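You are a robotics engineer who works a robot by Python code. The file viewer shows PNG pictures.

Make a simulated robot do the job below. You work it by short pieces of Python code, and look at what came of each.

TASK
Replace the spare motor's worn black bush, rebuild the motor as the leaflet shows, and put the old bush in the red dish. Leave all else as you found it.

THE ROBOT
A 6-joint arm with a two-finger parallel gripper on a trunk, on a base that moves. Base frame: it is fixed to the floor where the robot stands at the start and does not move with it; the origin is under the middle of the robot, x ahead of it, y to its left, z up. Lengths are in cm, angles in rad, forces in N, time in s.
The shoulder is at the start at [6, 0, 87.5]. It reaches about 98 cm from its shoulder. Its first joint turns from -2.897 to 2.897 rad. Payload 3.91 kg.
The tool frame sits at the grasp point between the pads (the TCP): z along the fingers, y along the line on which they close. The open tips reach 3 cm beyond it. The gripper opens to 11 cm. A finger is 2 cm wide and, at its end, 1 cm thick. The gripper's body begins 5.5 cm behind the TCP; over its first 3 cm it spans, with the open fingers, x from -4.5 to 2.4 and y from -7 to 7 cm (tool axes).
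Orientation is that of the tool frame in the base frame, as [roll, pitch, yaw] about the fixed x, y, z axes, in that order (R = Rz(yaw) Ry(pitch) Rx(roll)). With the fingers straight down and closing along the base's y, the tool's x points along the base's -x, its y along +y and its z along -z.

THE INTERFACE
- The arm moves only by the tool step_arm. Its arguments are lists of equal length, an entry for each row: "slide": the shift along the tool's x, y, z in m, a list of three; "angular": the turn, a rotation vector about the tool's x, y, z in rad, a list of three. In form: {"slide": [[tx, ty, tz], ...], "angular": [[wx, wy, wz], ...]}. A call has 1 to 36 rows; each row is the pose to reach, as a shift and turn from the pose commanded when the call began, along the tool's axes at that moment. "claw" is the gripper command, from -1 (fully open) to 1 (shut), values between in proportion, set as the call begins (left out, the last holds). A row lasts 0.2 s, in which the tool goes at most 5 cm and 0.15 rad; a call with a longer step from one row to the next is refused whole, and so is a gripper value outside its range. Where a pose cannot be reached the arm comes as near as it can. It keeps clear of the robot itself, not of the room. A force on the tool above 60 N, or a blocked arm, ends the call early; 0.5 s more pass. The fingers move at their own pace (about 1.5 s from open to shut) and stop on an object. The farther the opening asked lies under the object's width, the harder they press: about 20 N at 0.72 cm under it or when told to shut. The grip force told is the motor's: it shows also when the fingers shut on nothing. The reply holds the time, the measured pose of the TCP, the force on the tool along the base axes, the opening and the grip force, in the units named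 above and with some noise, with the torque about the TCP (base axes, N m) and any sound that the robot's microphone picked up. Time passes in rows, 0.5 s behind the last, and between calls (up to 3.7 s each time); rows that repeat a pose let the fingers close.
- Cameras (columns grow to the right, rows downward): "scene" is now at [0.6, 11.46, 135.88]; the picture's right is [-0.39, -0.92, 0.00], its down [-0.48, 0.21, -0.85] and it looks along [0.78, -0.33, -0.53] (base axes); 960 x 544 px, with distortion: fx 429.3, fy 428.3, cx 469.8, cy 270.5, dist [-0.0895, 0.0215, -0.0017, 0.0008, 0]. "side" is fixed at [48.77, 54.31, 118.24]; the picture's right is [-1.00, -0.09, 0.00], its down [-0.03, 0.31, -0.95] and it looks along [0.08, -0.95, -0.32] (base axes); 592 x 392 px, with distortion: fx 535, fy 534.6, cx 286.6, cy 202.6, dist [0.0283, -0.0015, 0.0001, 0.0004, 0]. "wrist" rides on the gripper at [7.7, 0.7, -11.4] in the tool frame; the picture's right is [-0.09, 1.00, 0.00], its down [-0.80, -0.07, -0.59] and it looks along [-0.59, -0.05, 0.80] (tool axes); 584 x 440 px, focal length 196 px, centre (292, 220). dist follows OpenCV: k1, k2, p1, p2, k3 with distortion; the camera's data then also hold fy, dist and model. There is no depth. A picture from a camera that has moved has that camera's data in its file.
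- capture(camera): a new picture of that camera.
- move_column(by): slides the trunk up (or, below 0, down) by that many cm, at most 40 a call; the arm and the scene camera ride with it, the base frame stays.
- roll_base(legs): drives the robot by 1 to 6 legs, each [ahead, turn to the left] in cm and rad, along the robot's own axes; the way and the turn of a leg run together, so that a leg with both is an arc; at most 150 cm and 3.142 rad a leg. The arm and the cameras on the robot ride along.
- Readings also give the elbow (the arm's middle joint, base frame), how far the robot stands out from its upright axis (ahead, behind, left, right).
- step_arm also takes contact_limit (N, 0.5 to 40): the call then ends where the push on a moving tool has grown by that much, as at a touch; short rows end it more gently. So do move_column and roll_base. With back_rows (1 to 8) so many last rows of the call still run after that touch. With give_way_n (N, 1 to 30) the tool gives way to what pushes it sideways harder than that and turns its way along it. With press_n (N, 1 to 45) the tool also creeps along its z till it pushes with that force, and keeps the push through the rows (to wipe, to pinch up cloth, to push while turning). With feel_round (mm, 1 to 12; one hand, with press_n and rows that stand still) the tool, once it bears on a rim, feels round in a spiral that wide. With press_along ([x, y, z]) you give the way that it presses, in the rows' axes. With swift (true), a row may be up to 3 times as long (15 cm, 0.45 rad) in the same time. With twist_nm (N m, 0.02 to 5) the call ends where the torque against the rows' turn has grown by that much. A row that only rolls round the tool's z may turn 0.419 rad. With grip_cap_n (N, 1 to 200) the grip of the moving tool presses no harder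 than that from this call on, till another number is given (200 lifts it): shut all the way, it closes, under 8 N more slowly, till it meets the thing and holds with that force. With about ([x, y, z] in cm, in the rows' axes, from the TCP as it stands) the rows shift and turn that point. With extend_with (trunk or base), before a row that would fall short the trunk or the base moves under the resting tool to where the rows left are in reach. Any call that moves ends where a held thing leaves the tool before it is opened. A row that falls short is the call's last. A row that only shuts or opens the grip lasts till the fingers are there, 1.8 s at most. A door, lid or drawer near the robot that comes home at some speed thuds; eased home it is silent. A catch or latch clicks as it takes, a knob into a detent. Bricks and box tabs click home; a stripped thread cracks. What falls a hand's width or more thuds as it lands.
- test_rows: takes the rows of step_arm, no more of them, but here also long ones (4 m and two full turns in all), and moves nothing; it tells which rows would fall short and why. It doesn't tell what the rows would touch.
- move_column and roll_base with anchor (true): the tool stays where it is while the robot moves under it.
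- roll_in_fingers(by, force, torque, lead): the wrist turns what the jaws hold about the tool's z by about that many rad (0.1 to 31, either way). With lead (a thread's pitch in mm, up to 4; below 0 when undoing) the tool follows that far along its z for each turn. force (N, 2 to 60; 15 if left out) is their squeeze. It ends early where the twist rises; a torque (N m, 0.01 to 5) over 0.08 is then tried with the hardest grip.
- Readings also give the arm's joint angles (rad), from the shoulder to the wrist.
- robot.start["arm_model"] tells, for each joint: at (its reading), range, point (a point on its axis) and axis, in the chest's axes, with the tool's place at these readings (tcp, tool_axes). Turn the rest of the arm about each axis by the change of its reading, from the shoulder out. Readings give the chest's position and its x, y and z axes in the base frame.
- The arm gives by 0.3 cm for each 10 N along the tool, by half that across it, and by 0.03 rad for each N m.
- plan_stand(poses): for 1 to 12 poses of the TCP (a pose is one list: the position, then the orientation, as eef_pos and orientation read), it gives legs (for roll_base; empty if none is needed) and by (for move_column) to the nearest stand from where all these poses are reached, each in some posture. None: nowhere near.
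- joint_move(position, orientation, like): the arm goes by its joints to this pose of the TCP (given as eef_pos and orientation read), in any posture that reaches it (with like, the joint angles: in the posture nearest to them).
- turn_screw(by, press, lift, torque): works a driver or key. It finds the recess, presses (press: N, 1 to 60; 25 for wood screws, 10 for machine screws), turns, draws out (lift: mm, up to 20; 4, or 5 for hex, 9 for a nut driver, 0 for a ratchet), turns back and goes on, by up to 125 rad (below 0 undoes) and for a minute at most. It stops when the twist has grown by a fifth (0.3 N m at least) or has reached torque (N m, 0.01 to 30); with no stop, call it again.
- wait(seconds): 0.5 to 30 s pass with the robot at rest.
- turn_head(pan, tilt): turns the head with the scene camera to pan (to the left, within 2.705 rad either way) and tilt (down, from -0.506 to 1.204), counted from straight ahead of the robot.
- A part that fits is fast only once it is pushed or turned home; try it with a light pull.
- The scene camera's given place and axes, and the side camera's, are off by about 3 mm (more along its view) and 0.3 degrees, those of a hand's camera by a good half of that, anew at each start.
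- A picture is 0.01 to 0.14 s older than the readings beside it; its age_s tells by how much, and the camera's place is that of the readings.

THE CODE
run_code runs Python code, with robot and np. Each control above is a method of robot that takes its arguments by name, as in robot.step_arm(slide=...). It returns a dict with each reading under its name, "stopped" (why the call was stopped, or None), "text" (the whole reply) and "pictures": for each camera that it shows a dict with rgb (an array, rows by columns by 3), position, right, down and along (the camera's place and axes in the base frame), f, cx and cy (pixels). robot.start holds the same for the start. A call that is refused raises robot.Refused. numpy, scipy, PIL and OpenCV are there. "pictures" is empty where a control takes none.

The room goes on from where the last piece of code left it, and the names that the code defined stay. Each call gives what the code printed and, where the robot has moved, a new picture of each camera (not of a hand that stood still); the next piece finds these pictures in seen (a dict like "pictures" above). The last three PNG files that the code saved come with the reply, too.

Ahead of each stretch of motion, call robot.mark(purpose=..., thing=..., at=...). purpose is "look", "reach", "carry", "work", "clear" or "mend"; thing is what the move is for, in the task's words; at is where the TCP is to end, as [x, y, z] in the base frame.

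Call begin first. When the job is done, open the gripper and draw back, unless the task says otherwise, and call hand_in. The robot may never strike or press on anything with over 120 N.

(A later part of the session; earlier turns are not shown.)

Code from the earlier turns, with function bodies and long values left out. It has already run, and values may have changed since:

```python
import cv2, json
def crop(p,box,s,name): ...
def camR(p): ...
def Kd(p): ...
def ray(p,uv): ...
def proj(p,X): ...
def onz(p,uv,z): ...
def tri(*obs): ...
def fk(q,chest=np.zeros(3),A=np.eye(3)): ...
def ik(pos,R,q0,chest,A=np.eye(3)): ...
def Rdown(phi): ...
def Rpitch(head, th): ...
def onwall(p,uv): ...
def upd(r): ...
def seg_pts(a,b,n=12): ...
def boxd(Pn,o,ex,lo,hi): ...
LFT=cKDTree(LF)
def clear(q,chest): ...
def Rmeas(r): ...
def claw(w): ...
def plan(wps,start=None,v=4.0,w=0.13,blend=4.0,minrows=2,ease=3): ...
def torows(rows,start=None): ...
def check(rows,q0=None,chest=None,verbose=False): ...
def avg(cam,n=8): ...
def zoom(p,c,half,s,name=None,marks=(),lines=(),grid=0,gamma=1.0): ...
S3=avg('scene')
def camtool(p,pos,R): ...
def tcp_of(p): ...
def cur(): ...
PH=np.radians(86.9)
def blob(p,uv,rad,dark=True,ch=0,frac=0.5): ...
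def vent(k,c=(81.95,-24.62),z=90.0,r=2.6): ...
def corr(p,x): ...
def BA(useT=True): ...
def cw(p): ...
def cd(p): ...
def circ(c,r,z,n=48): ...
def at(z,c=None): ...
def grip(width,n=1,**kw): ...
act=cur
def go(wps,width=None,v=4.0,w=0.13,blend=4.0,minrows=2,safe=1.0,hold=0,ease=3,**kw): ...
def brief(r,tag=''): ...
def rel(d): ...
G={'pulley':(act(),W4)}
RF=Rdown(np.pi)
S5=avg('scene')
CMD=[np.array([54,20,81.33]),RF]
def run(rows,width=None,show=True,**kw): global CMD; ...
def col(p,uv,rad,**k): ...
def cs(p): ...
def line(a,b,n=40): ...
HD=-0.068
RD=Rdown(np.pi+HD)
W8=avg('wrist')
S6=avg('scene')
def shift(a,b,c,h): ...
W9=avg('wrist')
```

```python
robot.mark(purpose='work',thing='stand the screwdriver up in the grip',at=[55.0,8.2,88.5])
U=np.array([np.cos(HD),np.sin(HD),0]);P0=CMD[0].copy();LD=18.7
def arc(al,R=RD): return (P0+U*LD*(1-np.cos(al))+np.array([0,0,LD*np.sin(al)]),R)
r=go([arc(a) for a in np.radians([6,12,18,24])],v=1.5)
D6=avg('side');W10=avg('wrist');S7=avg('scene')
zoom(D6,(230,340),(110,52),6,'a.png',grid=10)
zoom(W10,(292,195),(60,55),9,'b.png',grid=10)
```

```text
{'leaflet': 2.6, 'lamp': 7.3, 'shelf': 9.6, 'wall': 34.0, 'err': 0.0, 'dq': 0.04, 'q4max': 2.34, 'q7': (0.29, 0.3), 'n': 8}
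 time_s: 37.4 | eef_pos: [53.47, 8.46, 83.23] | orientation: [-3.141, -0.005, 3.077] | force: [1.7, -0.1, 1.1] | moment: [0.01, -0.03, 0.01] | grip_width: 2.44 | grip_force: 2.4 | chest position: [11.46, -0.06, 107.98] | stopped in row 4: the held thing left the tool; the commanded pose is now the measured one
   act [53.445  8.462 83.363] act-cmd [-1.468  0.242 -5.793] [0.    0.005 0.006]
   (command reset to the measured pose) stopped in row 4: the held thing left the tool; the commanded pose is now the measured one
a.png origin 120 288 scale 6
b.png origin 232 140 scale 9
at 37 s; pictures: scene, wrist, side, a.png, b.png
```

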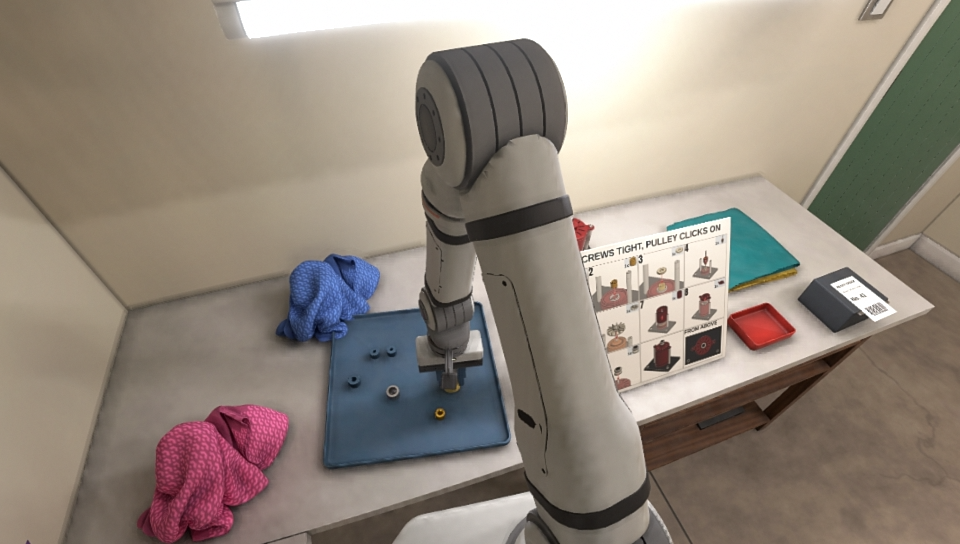

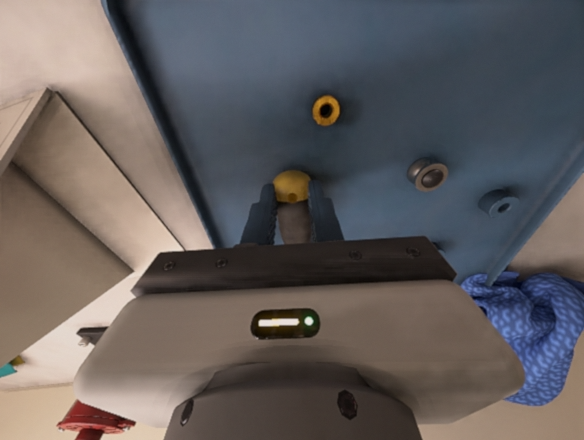

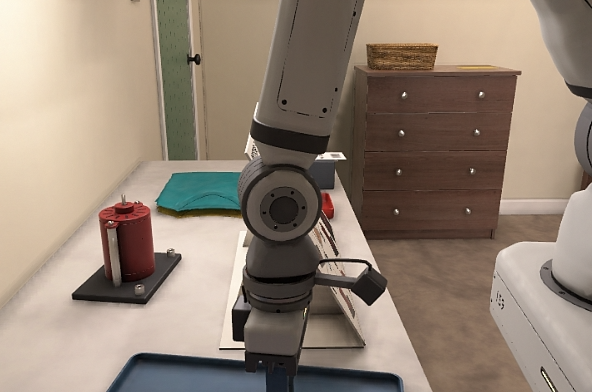

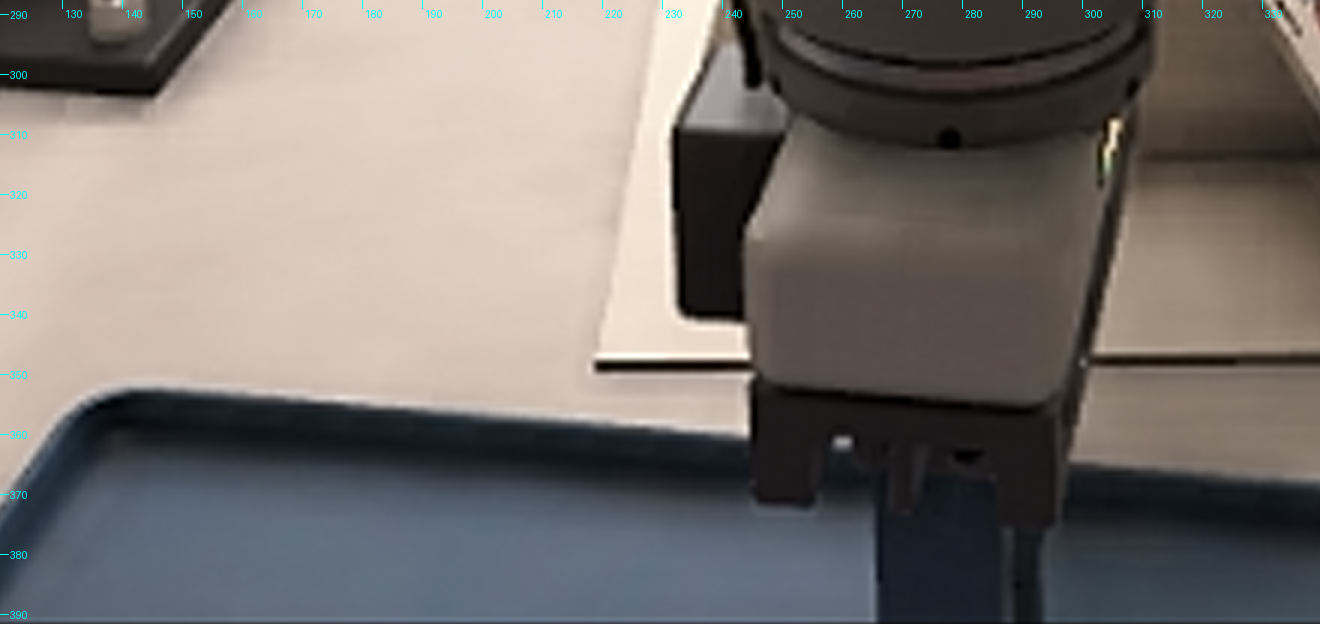

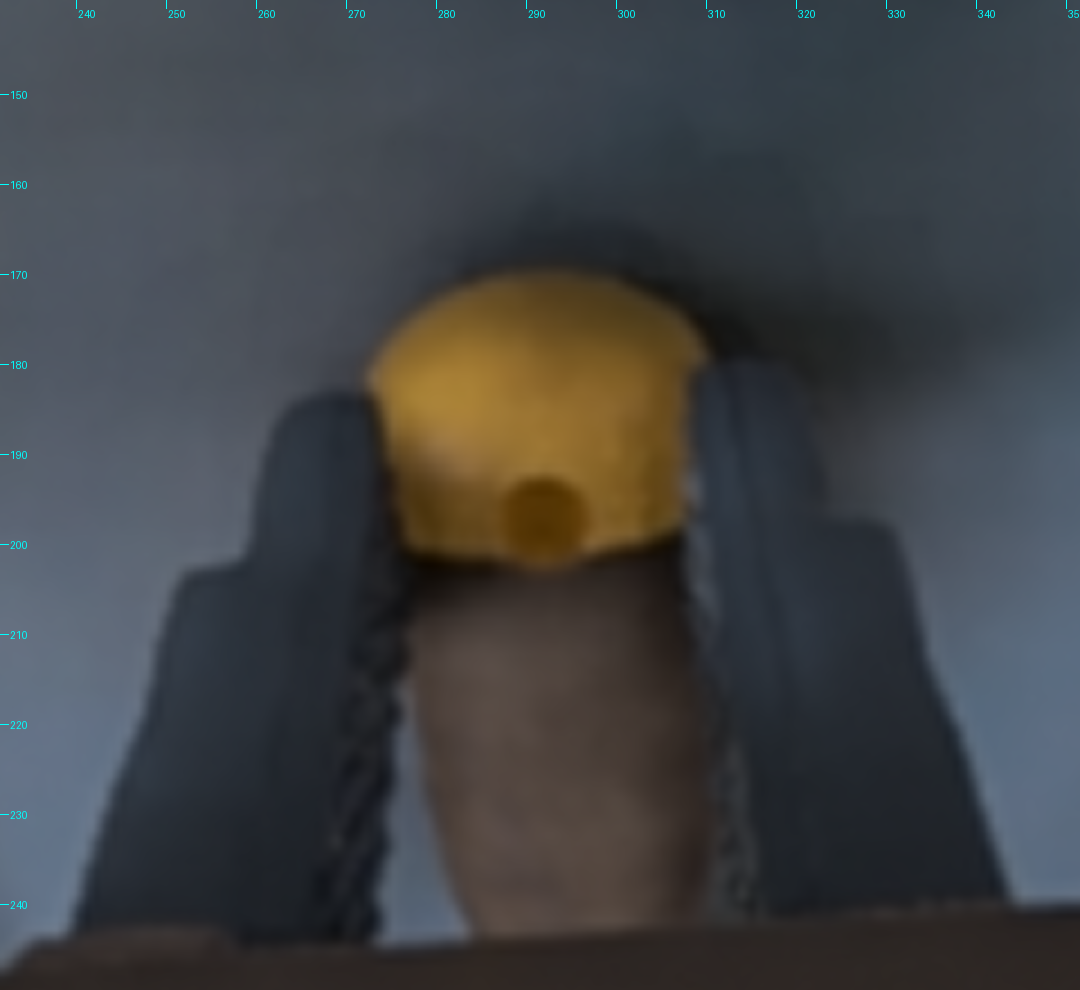

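```python
robot.mark(purpose='mend',thing='screwdriver handle',at=[55.2,8.2,81.55])
CMD=[CMD[0],act()[1]]
r=grip(4.6,grip_cap_n=200)
W11=avg('wrist')
for u in [(273,181),(309.5,180),(291.5,169.3)]: print(onz(cw(W11),u,79.75))
zoom(W11,(292,195),(60,55),9,'b.png',grid=10,marks=proj(cw(W11),[[x,8.33-0.068*(x-53),79.75] for x in (51,52,53,54,55,56,57,58)]))
```

```text
time_s: 38.2 | eef_pos: [53.46, 8.45, 83.2] | orientation: [3.14, -0.003, 3.077] | force: [0.6, 0.3, -0.1] | mean force: [0.3, -0.13, 0.64] | moment: [-0.03, -0.01, 0.0] | grip_width: 4.56 | grip_force: 0.1 | chest position: [11.46, -0.06, 107.97]
   at [53.437  8.454 83.331]
[52.377  7.04  79.75 ]
[52.731 10.03  79.75 ]
[51.604  8.702 79.75 ]
b.png origin 232 140 scale 9
at 38 s; pictures: scene, wrist, side, b.png
```

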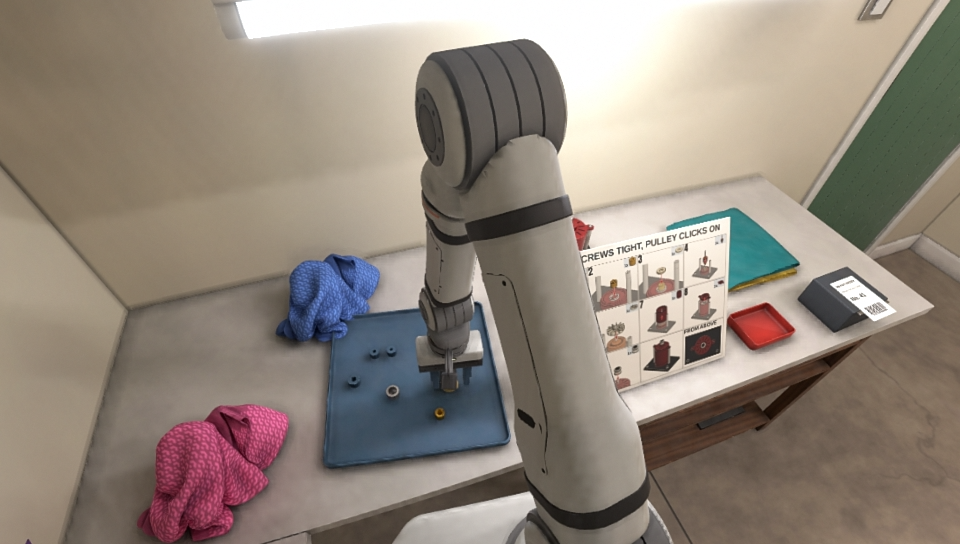

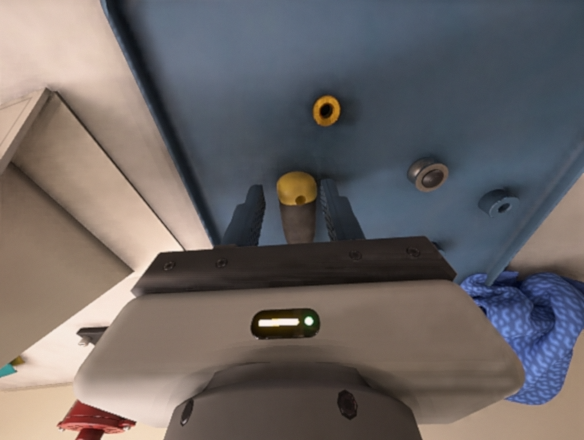

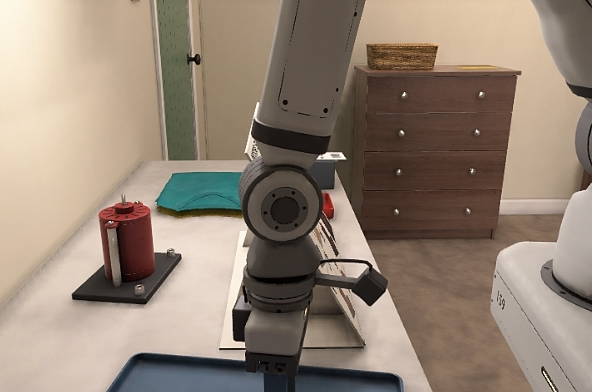

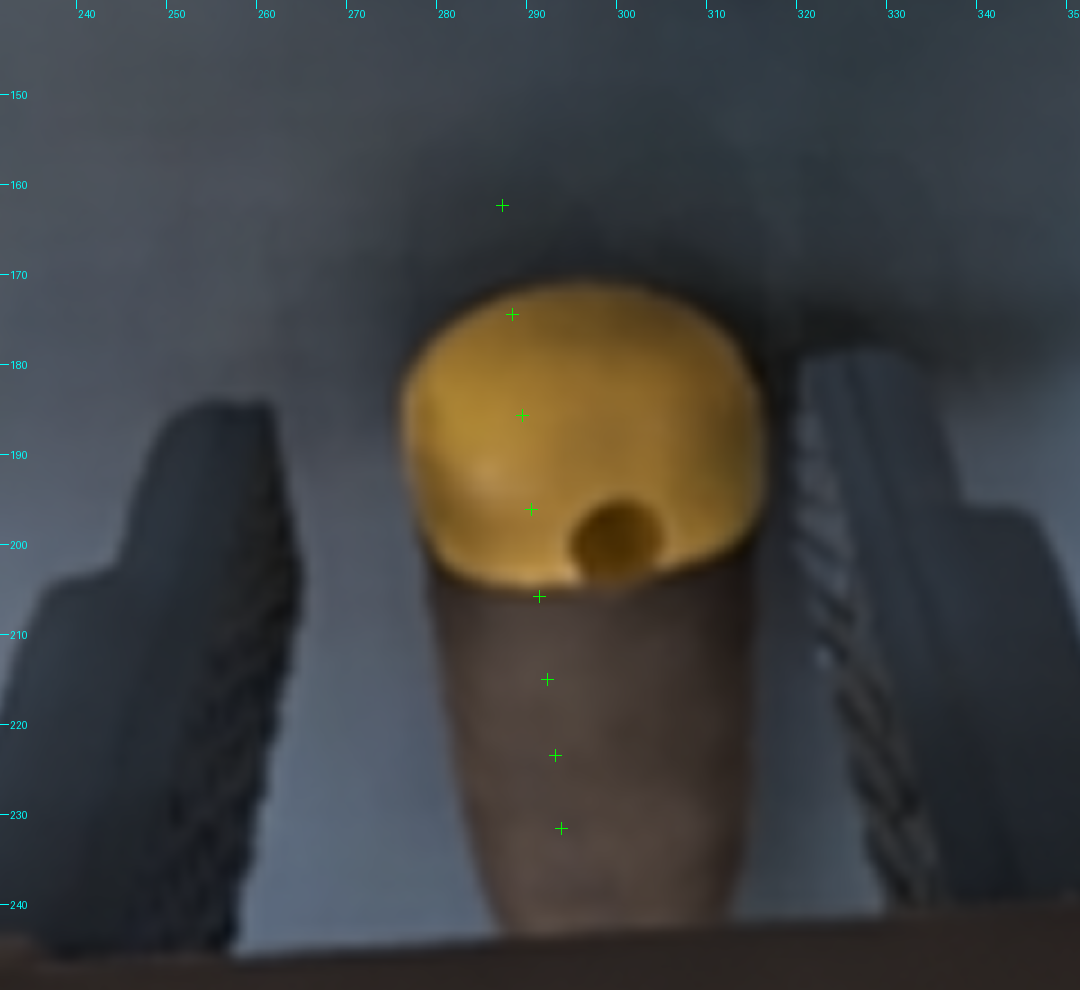

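```python
a=(onz(cw(W11),(276.3,186),79.75)+onz(cw(W11),(316.5,188),79.75))/2
b=(onz(cw(W11),(284,232),79.75)+onz(cw(W11),(314,232),79.75))/2
print(a,b,np.arctan2(b[1]-a[1],b[0]-a[0]))
HD2=-0.095;RD2=Rdown(np.pi+HD2);yy=a[1]+(55.2-a[0])*HD2
r=go([([55.2,yy,81.6],RD2)],v=1.2,width=4.8)
r=grip(0)
W12=avg('wrist');zoom(W12,(292,195),(60,55),9,'b.png',grid=10)
```

```text
[53.205  8.883 79.75 ] [58.126  8.472 79.75 ] -0.08334203967740823
{'leaflet': 3.3, 'lamp': 6.7, 'shelf': 9.4, 'wall': 33.6, 'err': 0.0, 'dq': 0.02, 'q4max': 2.33, 'q7': (0.29, 0.32), 'n': 5}
 time_s: 39.6 | eef_pos: [55.1, 8.78, 81.38] | orientation: [-3.14, 0.004, 3.049] | force: [0.6, 0.4, 0.1] | moment: [0.0, -0.02, -0.03] | grip_width: 4.77 | grip_force: 0.0 | chest position: [11.48, -0.05, 107.97]
   act [55.138  8.587 81.53 ] act-cmd [-0.062 -0.107 -0.07 ] [-0.003 -0.003  0.002]
 time_s: 40.4 | eef_pos: [55.15, 8.6, 81.47] | orientation: [-3.14, 0.001, 3.048] | force: [-0.2, 0.1, -0.6] | mean force: [-0.05, -0.25, -0.05] | moment: [0.0, 0.06, -0.02] | grip_width: 3.29 | grip_force: 19.9 | chest position: [11.45, -0.06, 107.97]
   at [55.249  8.621 81.481]
b.png origin 232 140 scale 9
at 40 s; pictures: scene, wrist, side, b.png
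```

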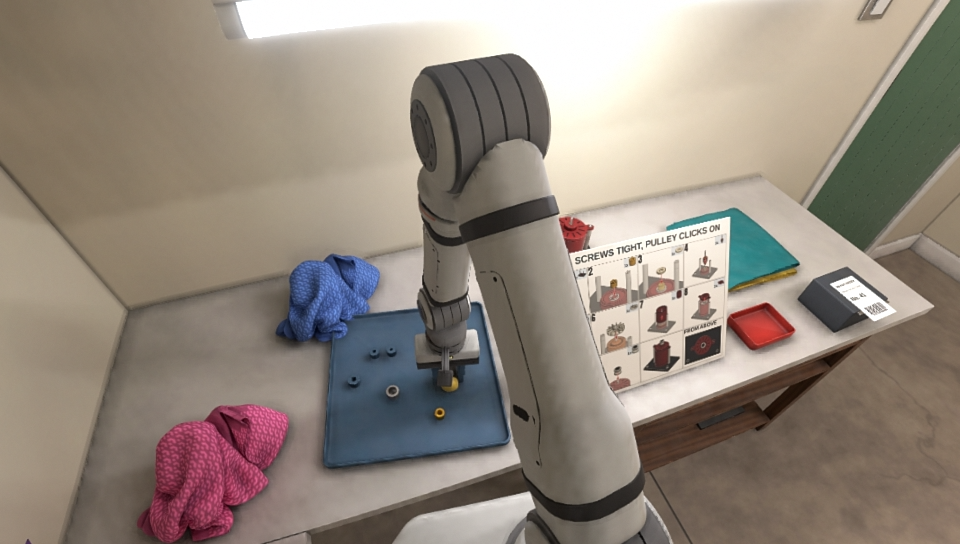

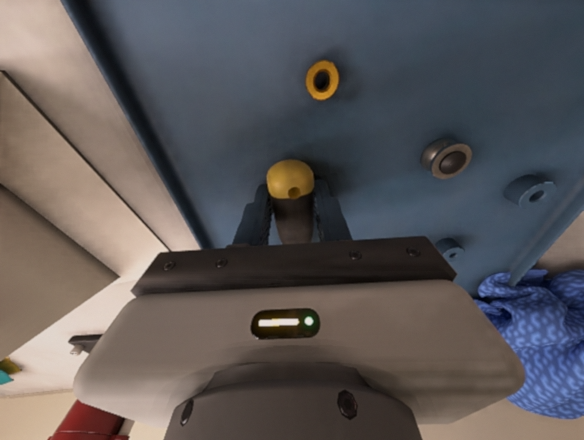

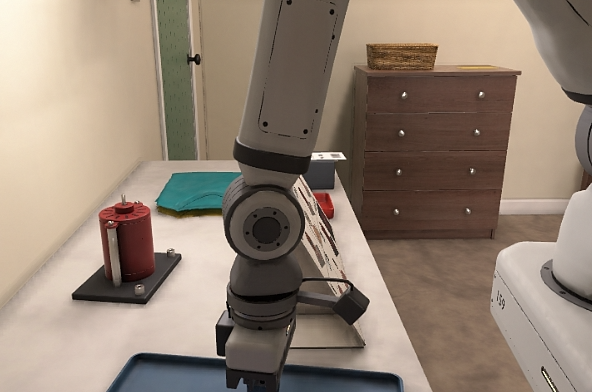

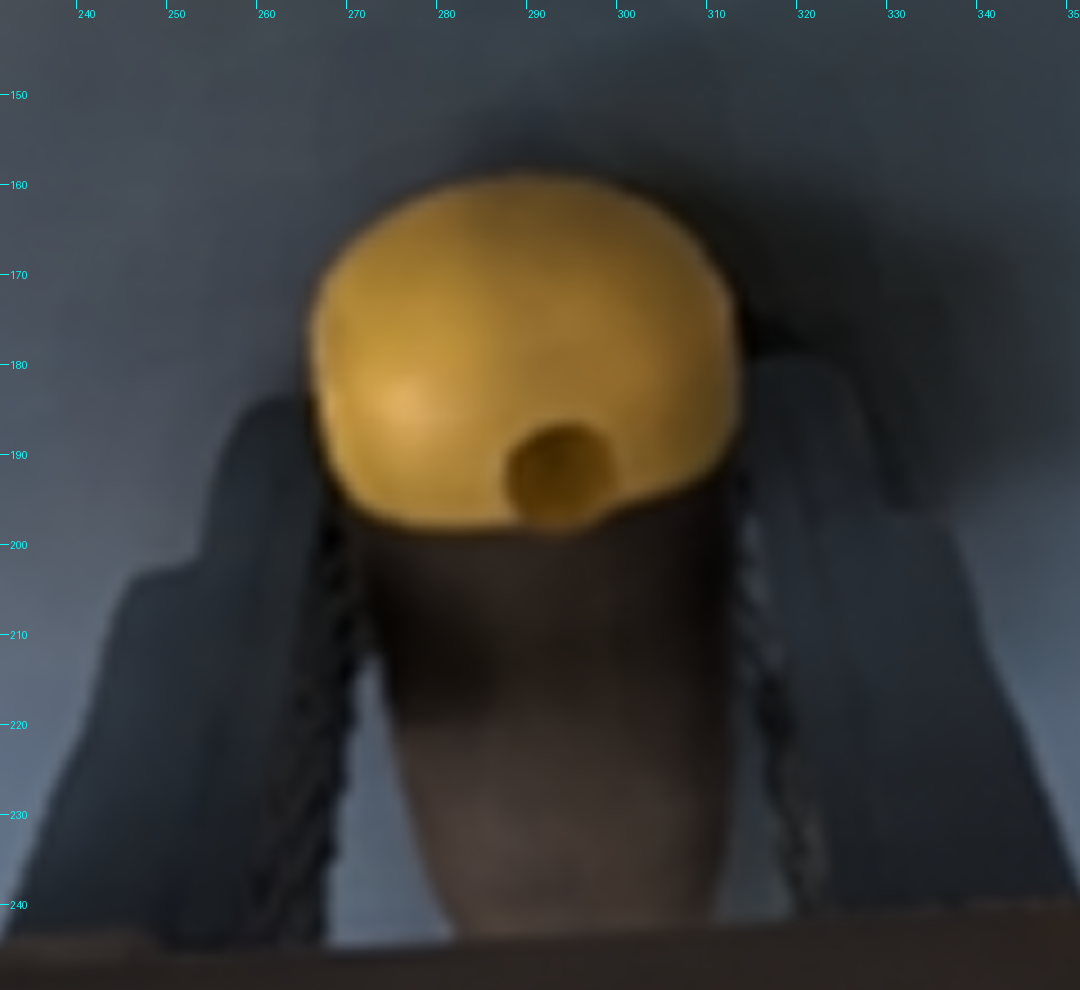

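```python
robot.mark(purpose='mend',thing='screwdriver handle',at=[57.0,8.5,81.55])
r=grip(4.3)
r=go([([57.0,CMD[0][1]-0.095*1.8,81.6],RD2)],v=1.0,ease=1)
r=grip(0)
W13=avg('wrist');zoom(W13,(292,185),(60,60),9,'b.png',grid=10)
```

```text
time_s: 40.9 | eef_pos: [55.24, 8.63, 81.69] | orientation: [-3.14, 0.003, 3.048] | force: [-0.8, 0.6, 0.2] | mean force: [-0.34, -0.46, 0.24] | moment: [0.01, 0.0, -0.01] | grip_width: 4.28 | grip_force: 0.0 | chest position: [11.45, -0.06, 107.97]
   at [55.231  8.62  81.557]
{'leaflet': 2.8, 'lamp': 6.4, 'shelf': 9.3, 'wall': 31.9, 'err': 0.0, 'dq': 0.02, 'q4max': 2.26, 'q7': (0.31, 0.32), 'n': 3}
 time_s: 42.0 | eef_pos: [56.9, 8.48, 81.57] | orientation: [-3.14, 0.003, 3.048] | force: [0.0, -0.9, 0.5] | moment: [0.04, 0.01, 0.02] | grip_width: 4.28 | grip_force: 0.1 | chest position: [11.45, -0.05, 107.97]
   act [56.947  8.39  81.405] act-cmd [-0.053 -0.133 -0.195] [-0.002 -0.004  0.001]
 time_s: 42.7 | eef_pos: [56.95, 8.48, 81.53] | orientation: [-3.14, 0.003, 3.048] | force: [0.7, -0.4, 0.8] | mean force: [0.16, -0.04, 0.29] | moment: [-0.02, 0.02, 0.0] | grip_width: 3.31 | grip_force: 20.4 | chest position: [11.46, -0.06, 107.97]
   at [56.996  8.398 81.365]
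b.png origin 232 125 scale 9
at 43 s; pictures: scene, wrist, side, b.png
```

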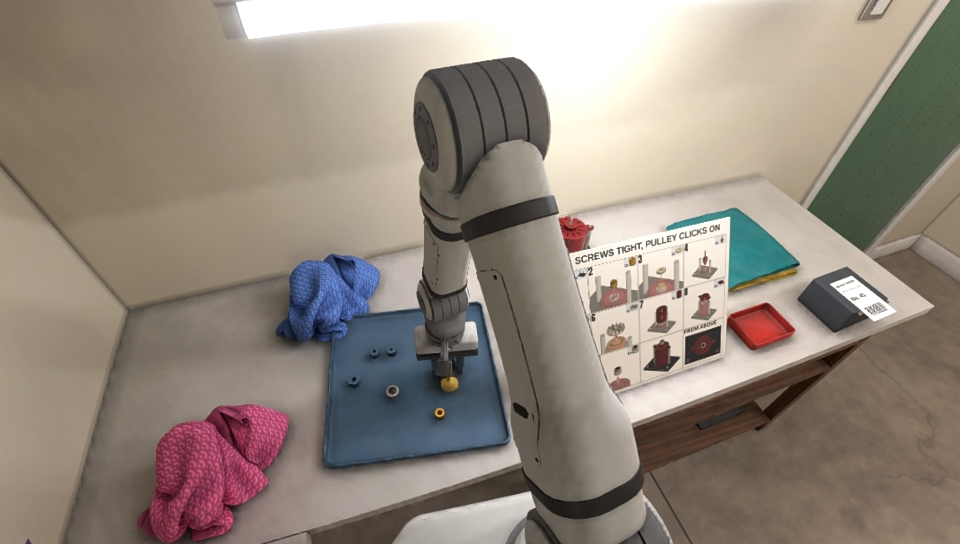

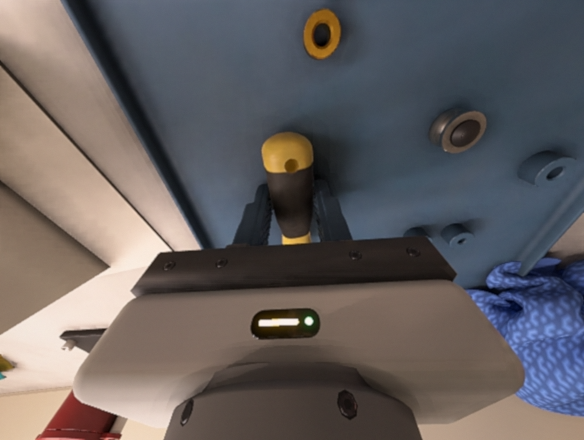

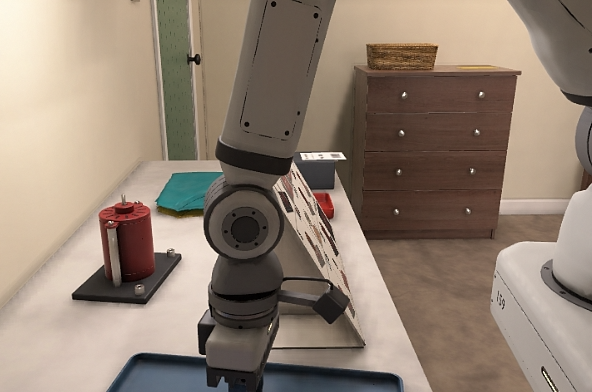

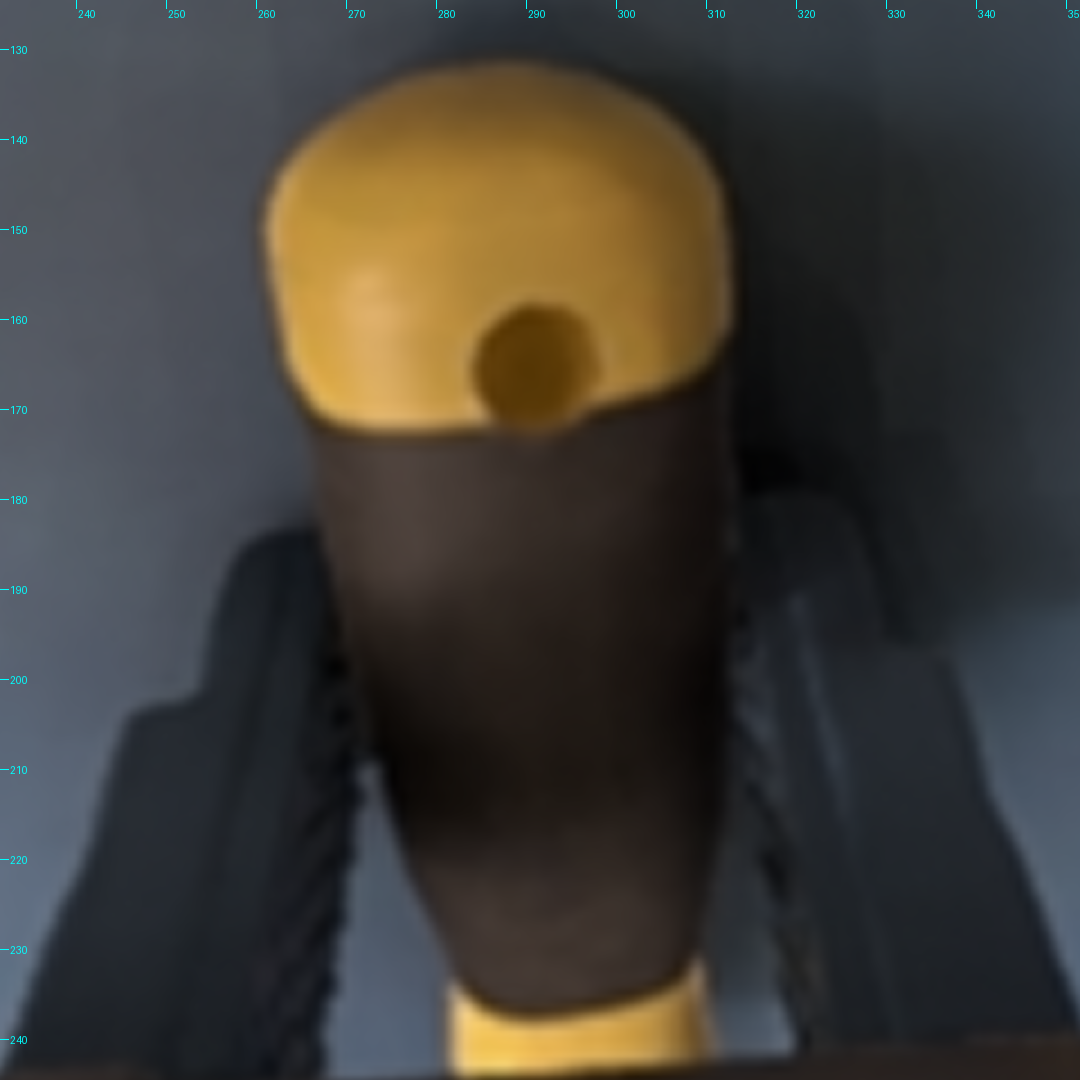

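```python
G['driver']=(act(),W13,list(CMD))
NN=np.array([np.cos(PH),np.sin(PH),0]);EZ=np.array([0,0,1.])
def Rtilt(t,phi=PH):
    n=np.array([np.cos(phi),np.sin(phi),0]);x=np.cos(t)*n+np.sin(t)*EZ;z=np.sin(t)*n-np.cos(t)*EZ;return np.stack([x,np.cross(z,x),z],1)
E=np.array([80.2,-16.14,78.0]);LD=14.9;ZC=1.5
def pv(al,t,tip): R=Rtilt(t);return (tip+LD*(np.cos(al)*NN+np.sin(al)*EZ)-ZC*R[:,2],R)
t0=np.radians(45)
wps=[([57.2,8.8,89],RD2),([68,8,93],Rtilt(0.25,2.35)),pv(t0,t0,E+2.5*NN+3*EZ)]
rows=plan(wps,start=CMD,blend=4)
print(check(rows))
for p_,R_ in rows: print(p_,p_+R_@np.array([-LD,0,2.0]),round(LFT.query(np.linspace(p_,p_+R_@np.array([-LD,0,2.0]),10))[0].min(),1))
t=robot.test_rows(**torows(rows,CMD));print(t['text'])
```

```text
{'leaflet': 2.8, 'lamp': 5.7, 'shelf': 9.2, 'wall': 5.3, 'err': 0.0, 'dq': 0.1, 'q4max': 2.23, 'q7': (0.31, 0.9), 'n': 18}
[57.028  8.561 82.63 ] [71.861  7.148 80.63 ] 13.2
[57.091  8.648 84.949] [71.923  7.235 82.949] 13.5
[57.509  8.731 87.965] [72.342  7.318 85.965] 13.8
[58.829  8.679 89.598] [73.357  5.769 87.052] 13.7
[60.666  8.543 90.284] [74.641  4.003 87.108] 13.7
[62.504  8.407 90.965] [75.716  2.327 87.156] 13.9
[64.343  8.271 91.646] [76.59   0.764 87.211] 14.4
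[66.182  8.134 92.326] [77.279 -0.664 87.281] 15.0
[67.969  7.622 92.814] [77.753 -2.304 87.18 ] 15.4
[69.663  6.423 92.948] [78.232 -4.058 86.41 ] 15.6
[71.308  4.863 92.896] [78.59  -5.982 85.456] 15.7
[72.953  3.304 92.844] [78.899 -7.71  84.517] 16.0
[74.597  1.744 92.793] [79.178 -9.24  83.607] 16.6
[76.242  0.185 92.741] [ 79.45  -10.572  82.74 ] 16.8
[77.887 -1.375 92.69 ] [ 79.736 -11.709  81.929] 16.7
[79.422 -2.831 92.641] [ 80.034 -12.602  81.233] 16.8
[80.409 -3.766 92.61 ] [ 80.251 -13.093  80.82 ] 16.9
[80.848 -4.182 92.597] [ 80.354 -13.291  80.646] 16.9
every row is in reach
at 43 s; pictures: scene, wrist, side
```

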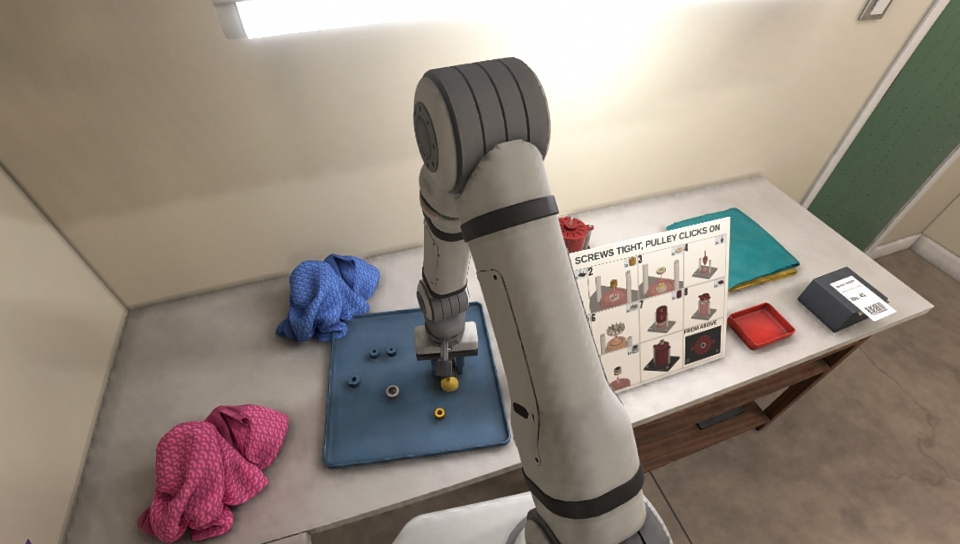

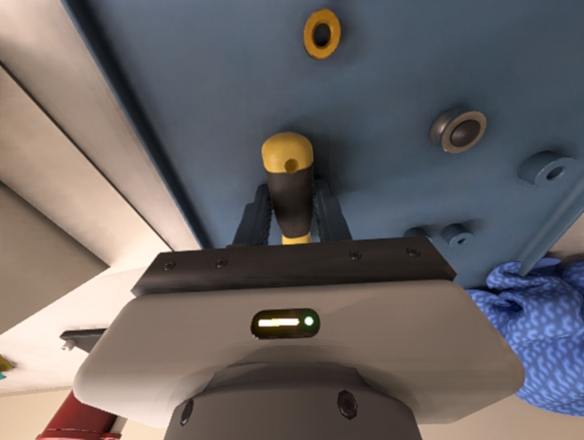

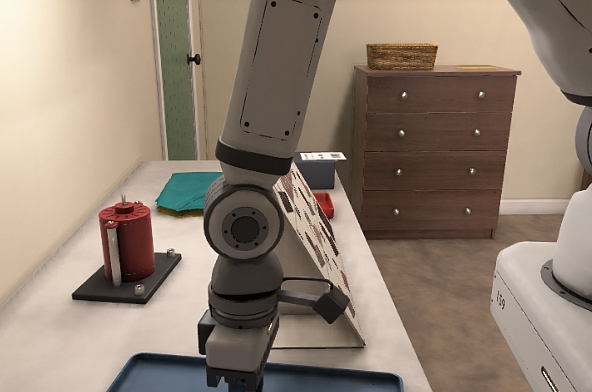

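```python
robot.mark(purpose='carry',thing='screwdriver to the motor',at=wps[-1][0].tolist())
r=run(rows)
D7=avg('side');S8=avg('scene');W14=avg('wrist')
p,R=act();ax=[p+R@np.array([x,0,1.5]) for x in (5.5,0,-5.5,-14.9)]
zoom(D7,(105,250),(85,75),7,'a.png',grid=10,marks=proj(cd(D7),ax))
zoom(S8,(490,230),(70,60),8,'b.png',grid=10,marks=proj(cs(S8),ax))
```

```text
time_s: 46.8 | eef_pos: [81.04, -4.13, 92.53] | orientation: [3.133, -0.786, 1.519] | force: [0.2, 0.8, -1.3] | moment: [-0.01, 0.02, 0.0] | grip_width: 3.31 | grip_force: 20.0 | chest position: [11.47, -0.06, 107.97]
   act [80.839 -4.313 92.617] act-cmd [-0.008 -0.131  0.021] [-0.002 -0.006  0.001]
a.png origin 20 175 scale 7
b.png origin 420 170 scale 8
at 47 s; pictures: scene, wrist, side, a.png, b.png
```

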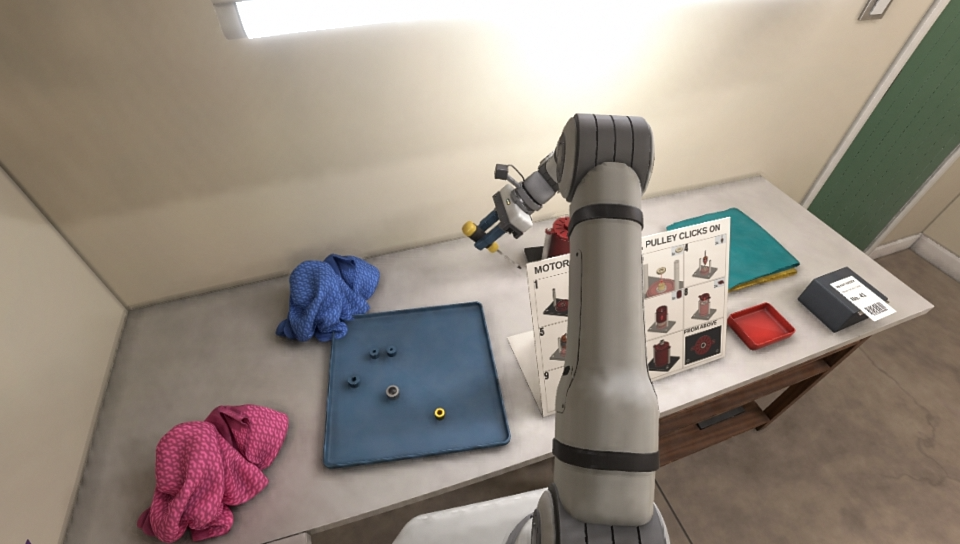

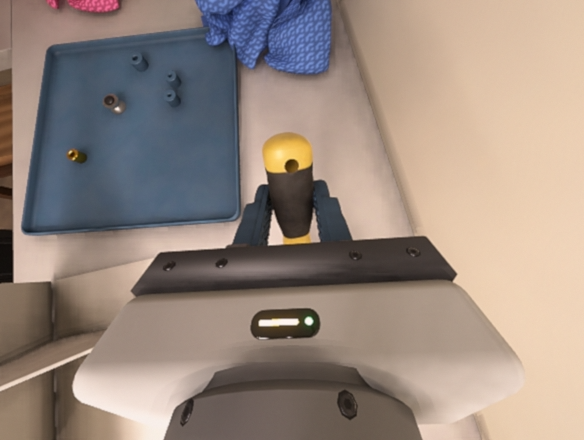

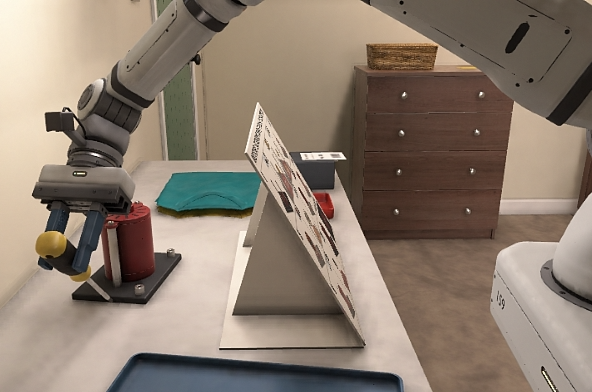

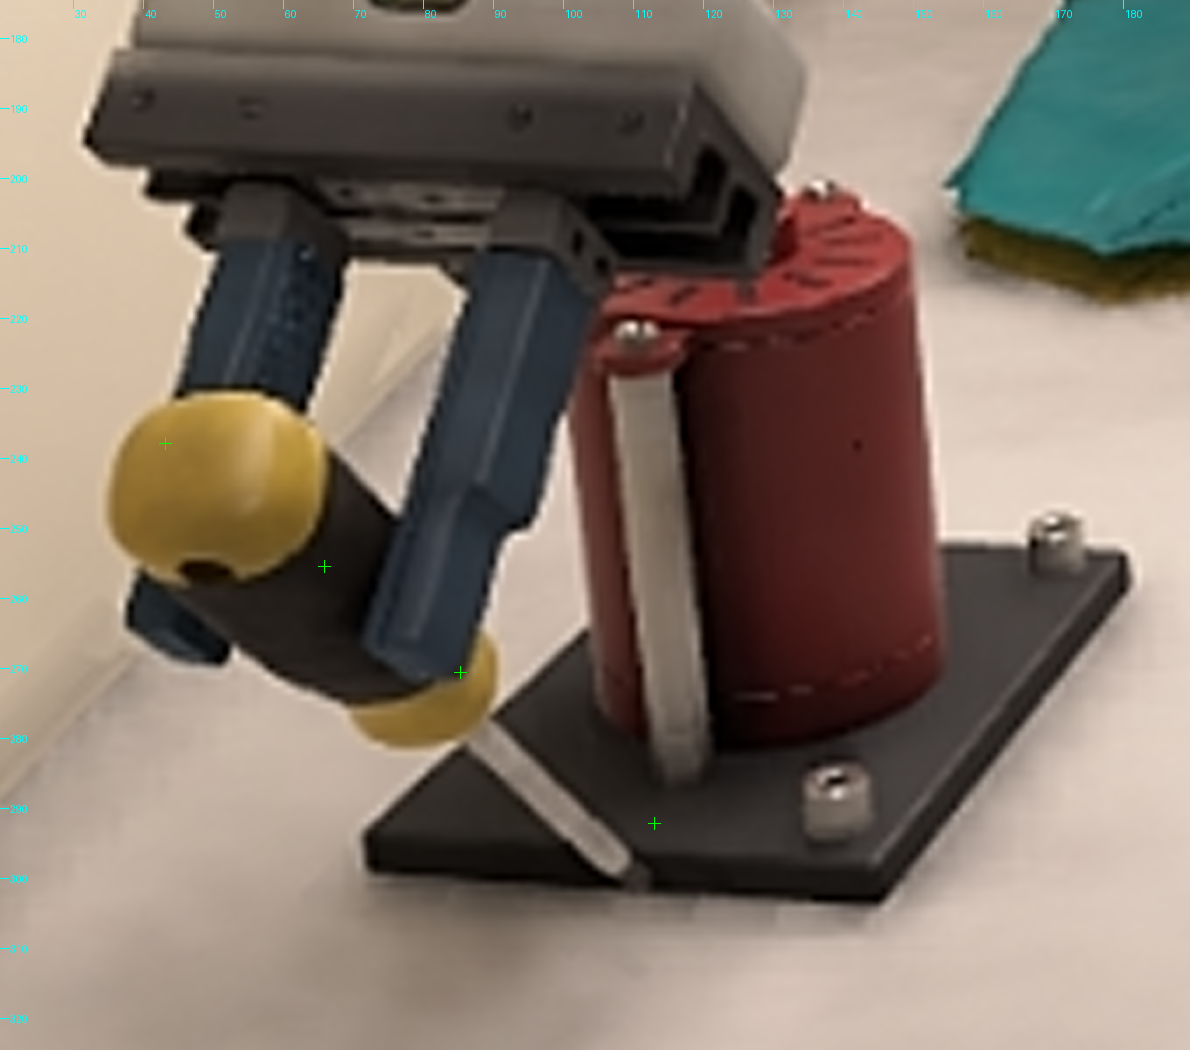

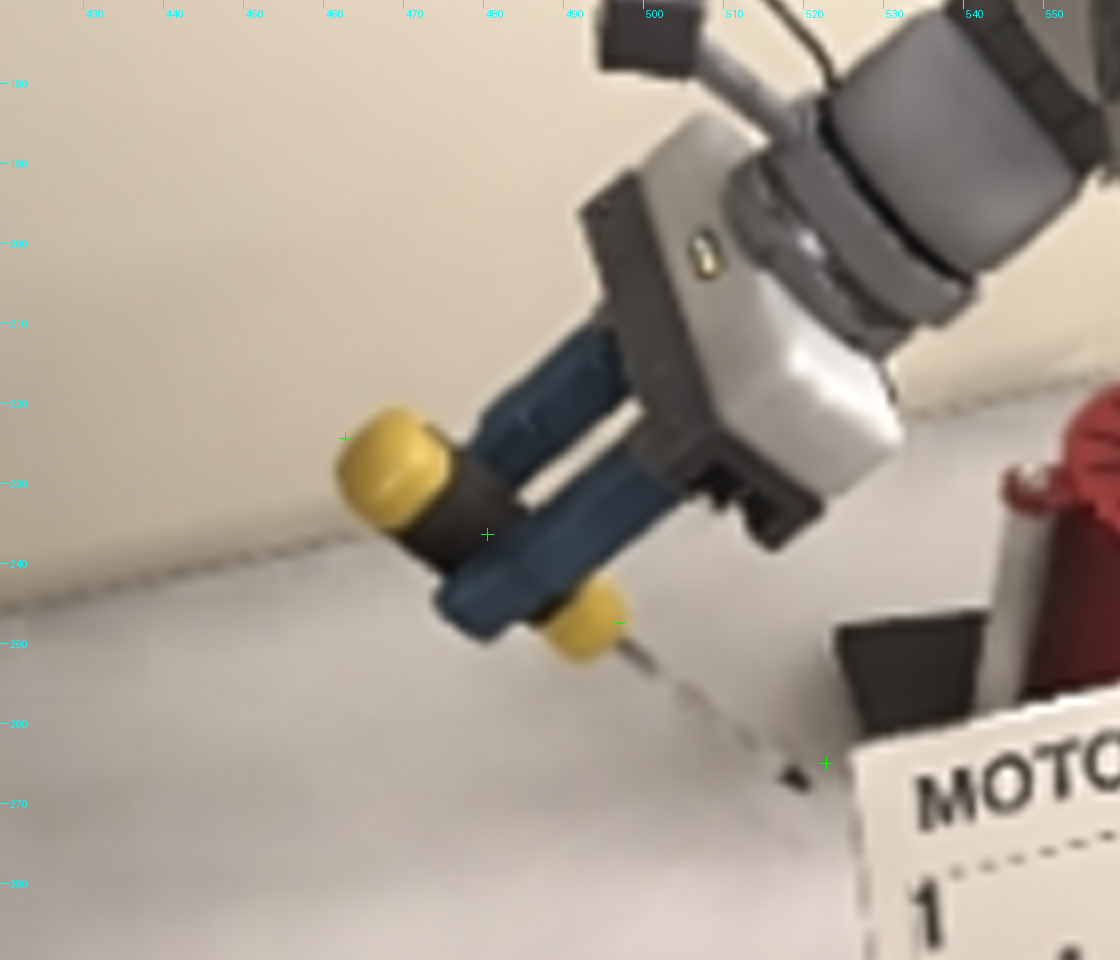

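```python
tip,e=tri((cd(D7),(112,301.5)),(cs(S8),(520.8,268.5)));print(tip,e,R.T@(tip-p))
root,e=tri((cd(D7),(86.5,278.7)),(cs(S8),(496.8,250.0)));print(root,e,R.T@(root-p))
kn,e=tri((cd(D7),(50.7,244)),(cs(S8),(468.8,228.3)));print(kn,e,R.T@(kn-p))
print(np.linalg.norm(R.T@(tip-p)-[0,0,1.9]))
```

```text
[ 80.572 -13.44   79.713] [0.02, 0.02] [-15.576   0.14    2.694]
[80.834 -7.191 86.596] [0.14, 0.14] [-6.287  0.111  2.236]
[81.084 -0.676 94.149] [0.01, 0.01] [3.663 0.06  1.489]
15.596835041702402
at 47 s; pictures: none, as the robot has not moved
```

```python
LD=15.6;ZC=1.78;a0=t0+np.radians(3.4)
TIP=E+0.2*NN+0.3*EZ
robot.mark(purpose='work',thing='swing the screwdriver in line with the fingers',at=pv(np.pi/2,0,TIP)[0].tolist())
r=go([pv(a0,t0,TIP)],v=1.2)
def sw(s): return pv(a0+(np.pi/2-a0)*s,t0*(1-s),TIP)
r=go([sw(s) for s in np.linspace(0.1,0.7,7)],v=0.8,w=0.05,blend=0.5,ease=2,grip_cap_n=8,contact_limit=9)
def look_driver():
    global D7,S8,W14,p,R
    D7=avg('side');S8=avg('scene');W14=avg('wrist');p,R=act()
    ax=[p+R@np.array([0,0,z]) for z in (-3.7,1.78,8,17.4)]
    zoom(D7,(105,240),(85,85),6,'a.png',grid=10,marks=proj(cd(D7),ax))
    zoom(S8,(515,220),(60,65),8,'b.png',grid=10,marks=proj(cs(S8),ax))
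    zoom(W14,(292,180),(60,70),8,'c.png',grid=10,marks=proj(cw(W14),ax))
look_driver()
```

```text
{'leaflet': 7.4, 'lamp': 8.2, 'shelf': 13.6, 'wall': 5.3, 'err': 0.0, 'dq': 0.01, 'q4max': 1.33, 'q7': (0.88, 0.9), 'n': 5}
 time_s: 48.1 | eef_pos: [80.65, -6.8, 91.33] | orientation: [3.132, -0.786, 1.521] | force: [0.4, 2.2, -0.3] | moment: [0.14, -0.01, 0.01] | grip_width: 3.31 | grip_force: 20.1 | chest position: [11.48, -0.05, 107.97]
   act [80.598 -6.823 91.286] act-cmd [-0.104  0.032  0.062] [ 0.002 -0.008 -0.001]
{'leaflet': 7.7, 'lamp': 6.8, 'shelf': 11.3, 'wall': 5.7, 'err': 0.0, 'dq': 0.05, 'q4max': 1.32, 'q7': (0.89, 1.21), 'n': 13}
 time_s: 51.8 | eef_pos: [80.25, -13.02, 95.21] | orientation: [3.14, -0.239, 1.517] | force: [0.8, 0.5, -0.6] | moment: [0.15, -0.05, 0.0] | grip_width: 3.18 | grip_force: 7.4 | chest position: [11.48, -0.07, 107.97]
   act [ 80.351 -13.122  95.173] act-cmd [-0.019 -0.133 -0.089] [ 0.001 -0.002 -0.003]
a.png origin 20 155 scale 6
b.png origin 455 155 scale 8
c.png origin 232 110 scale 8
at 52 s; pictures: scene, wrist, side, a.png, b.png, c.png
```

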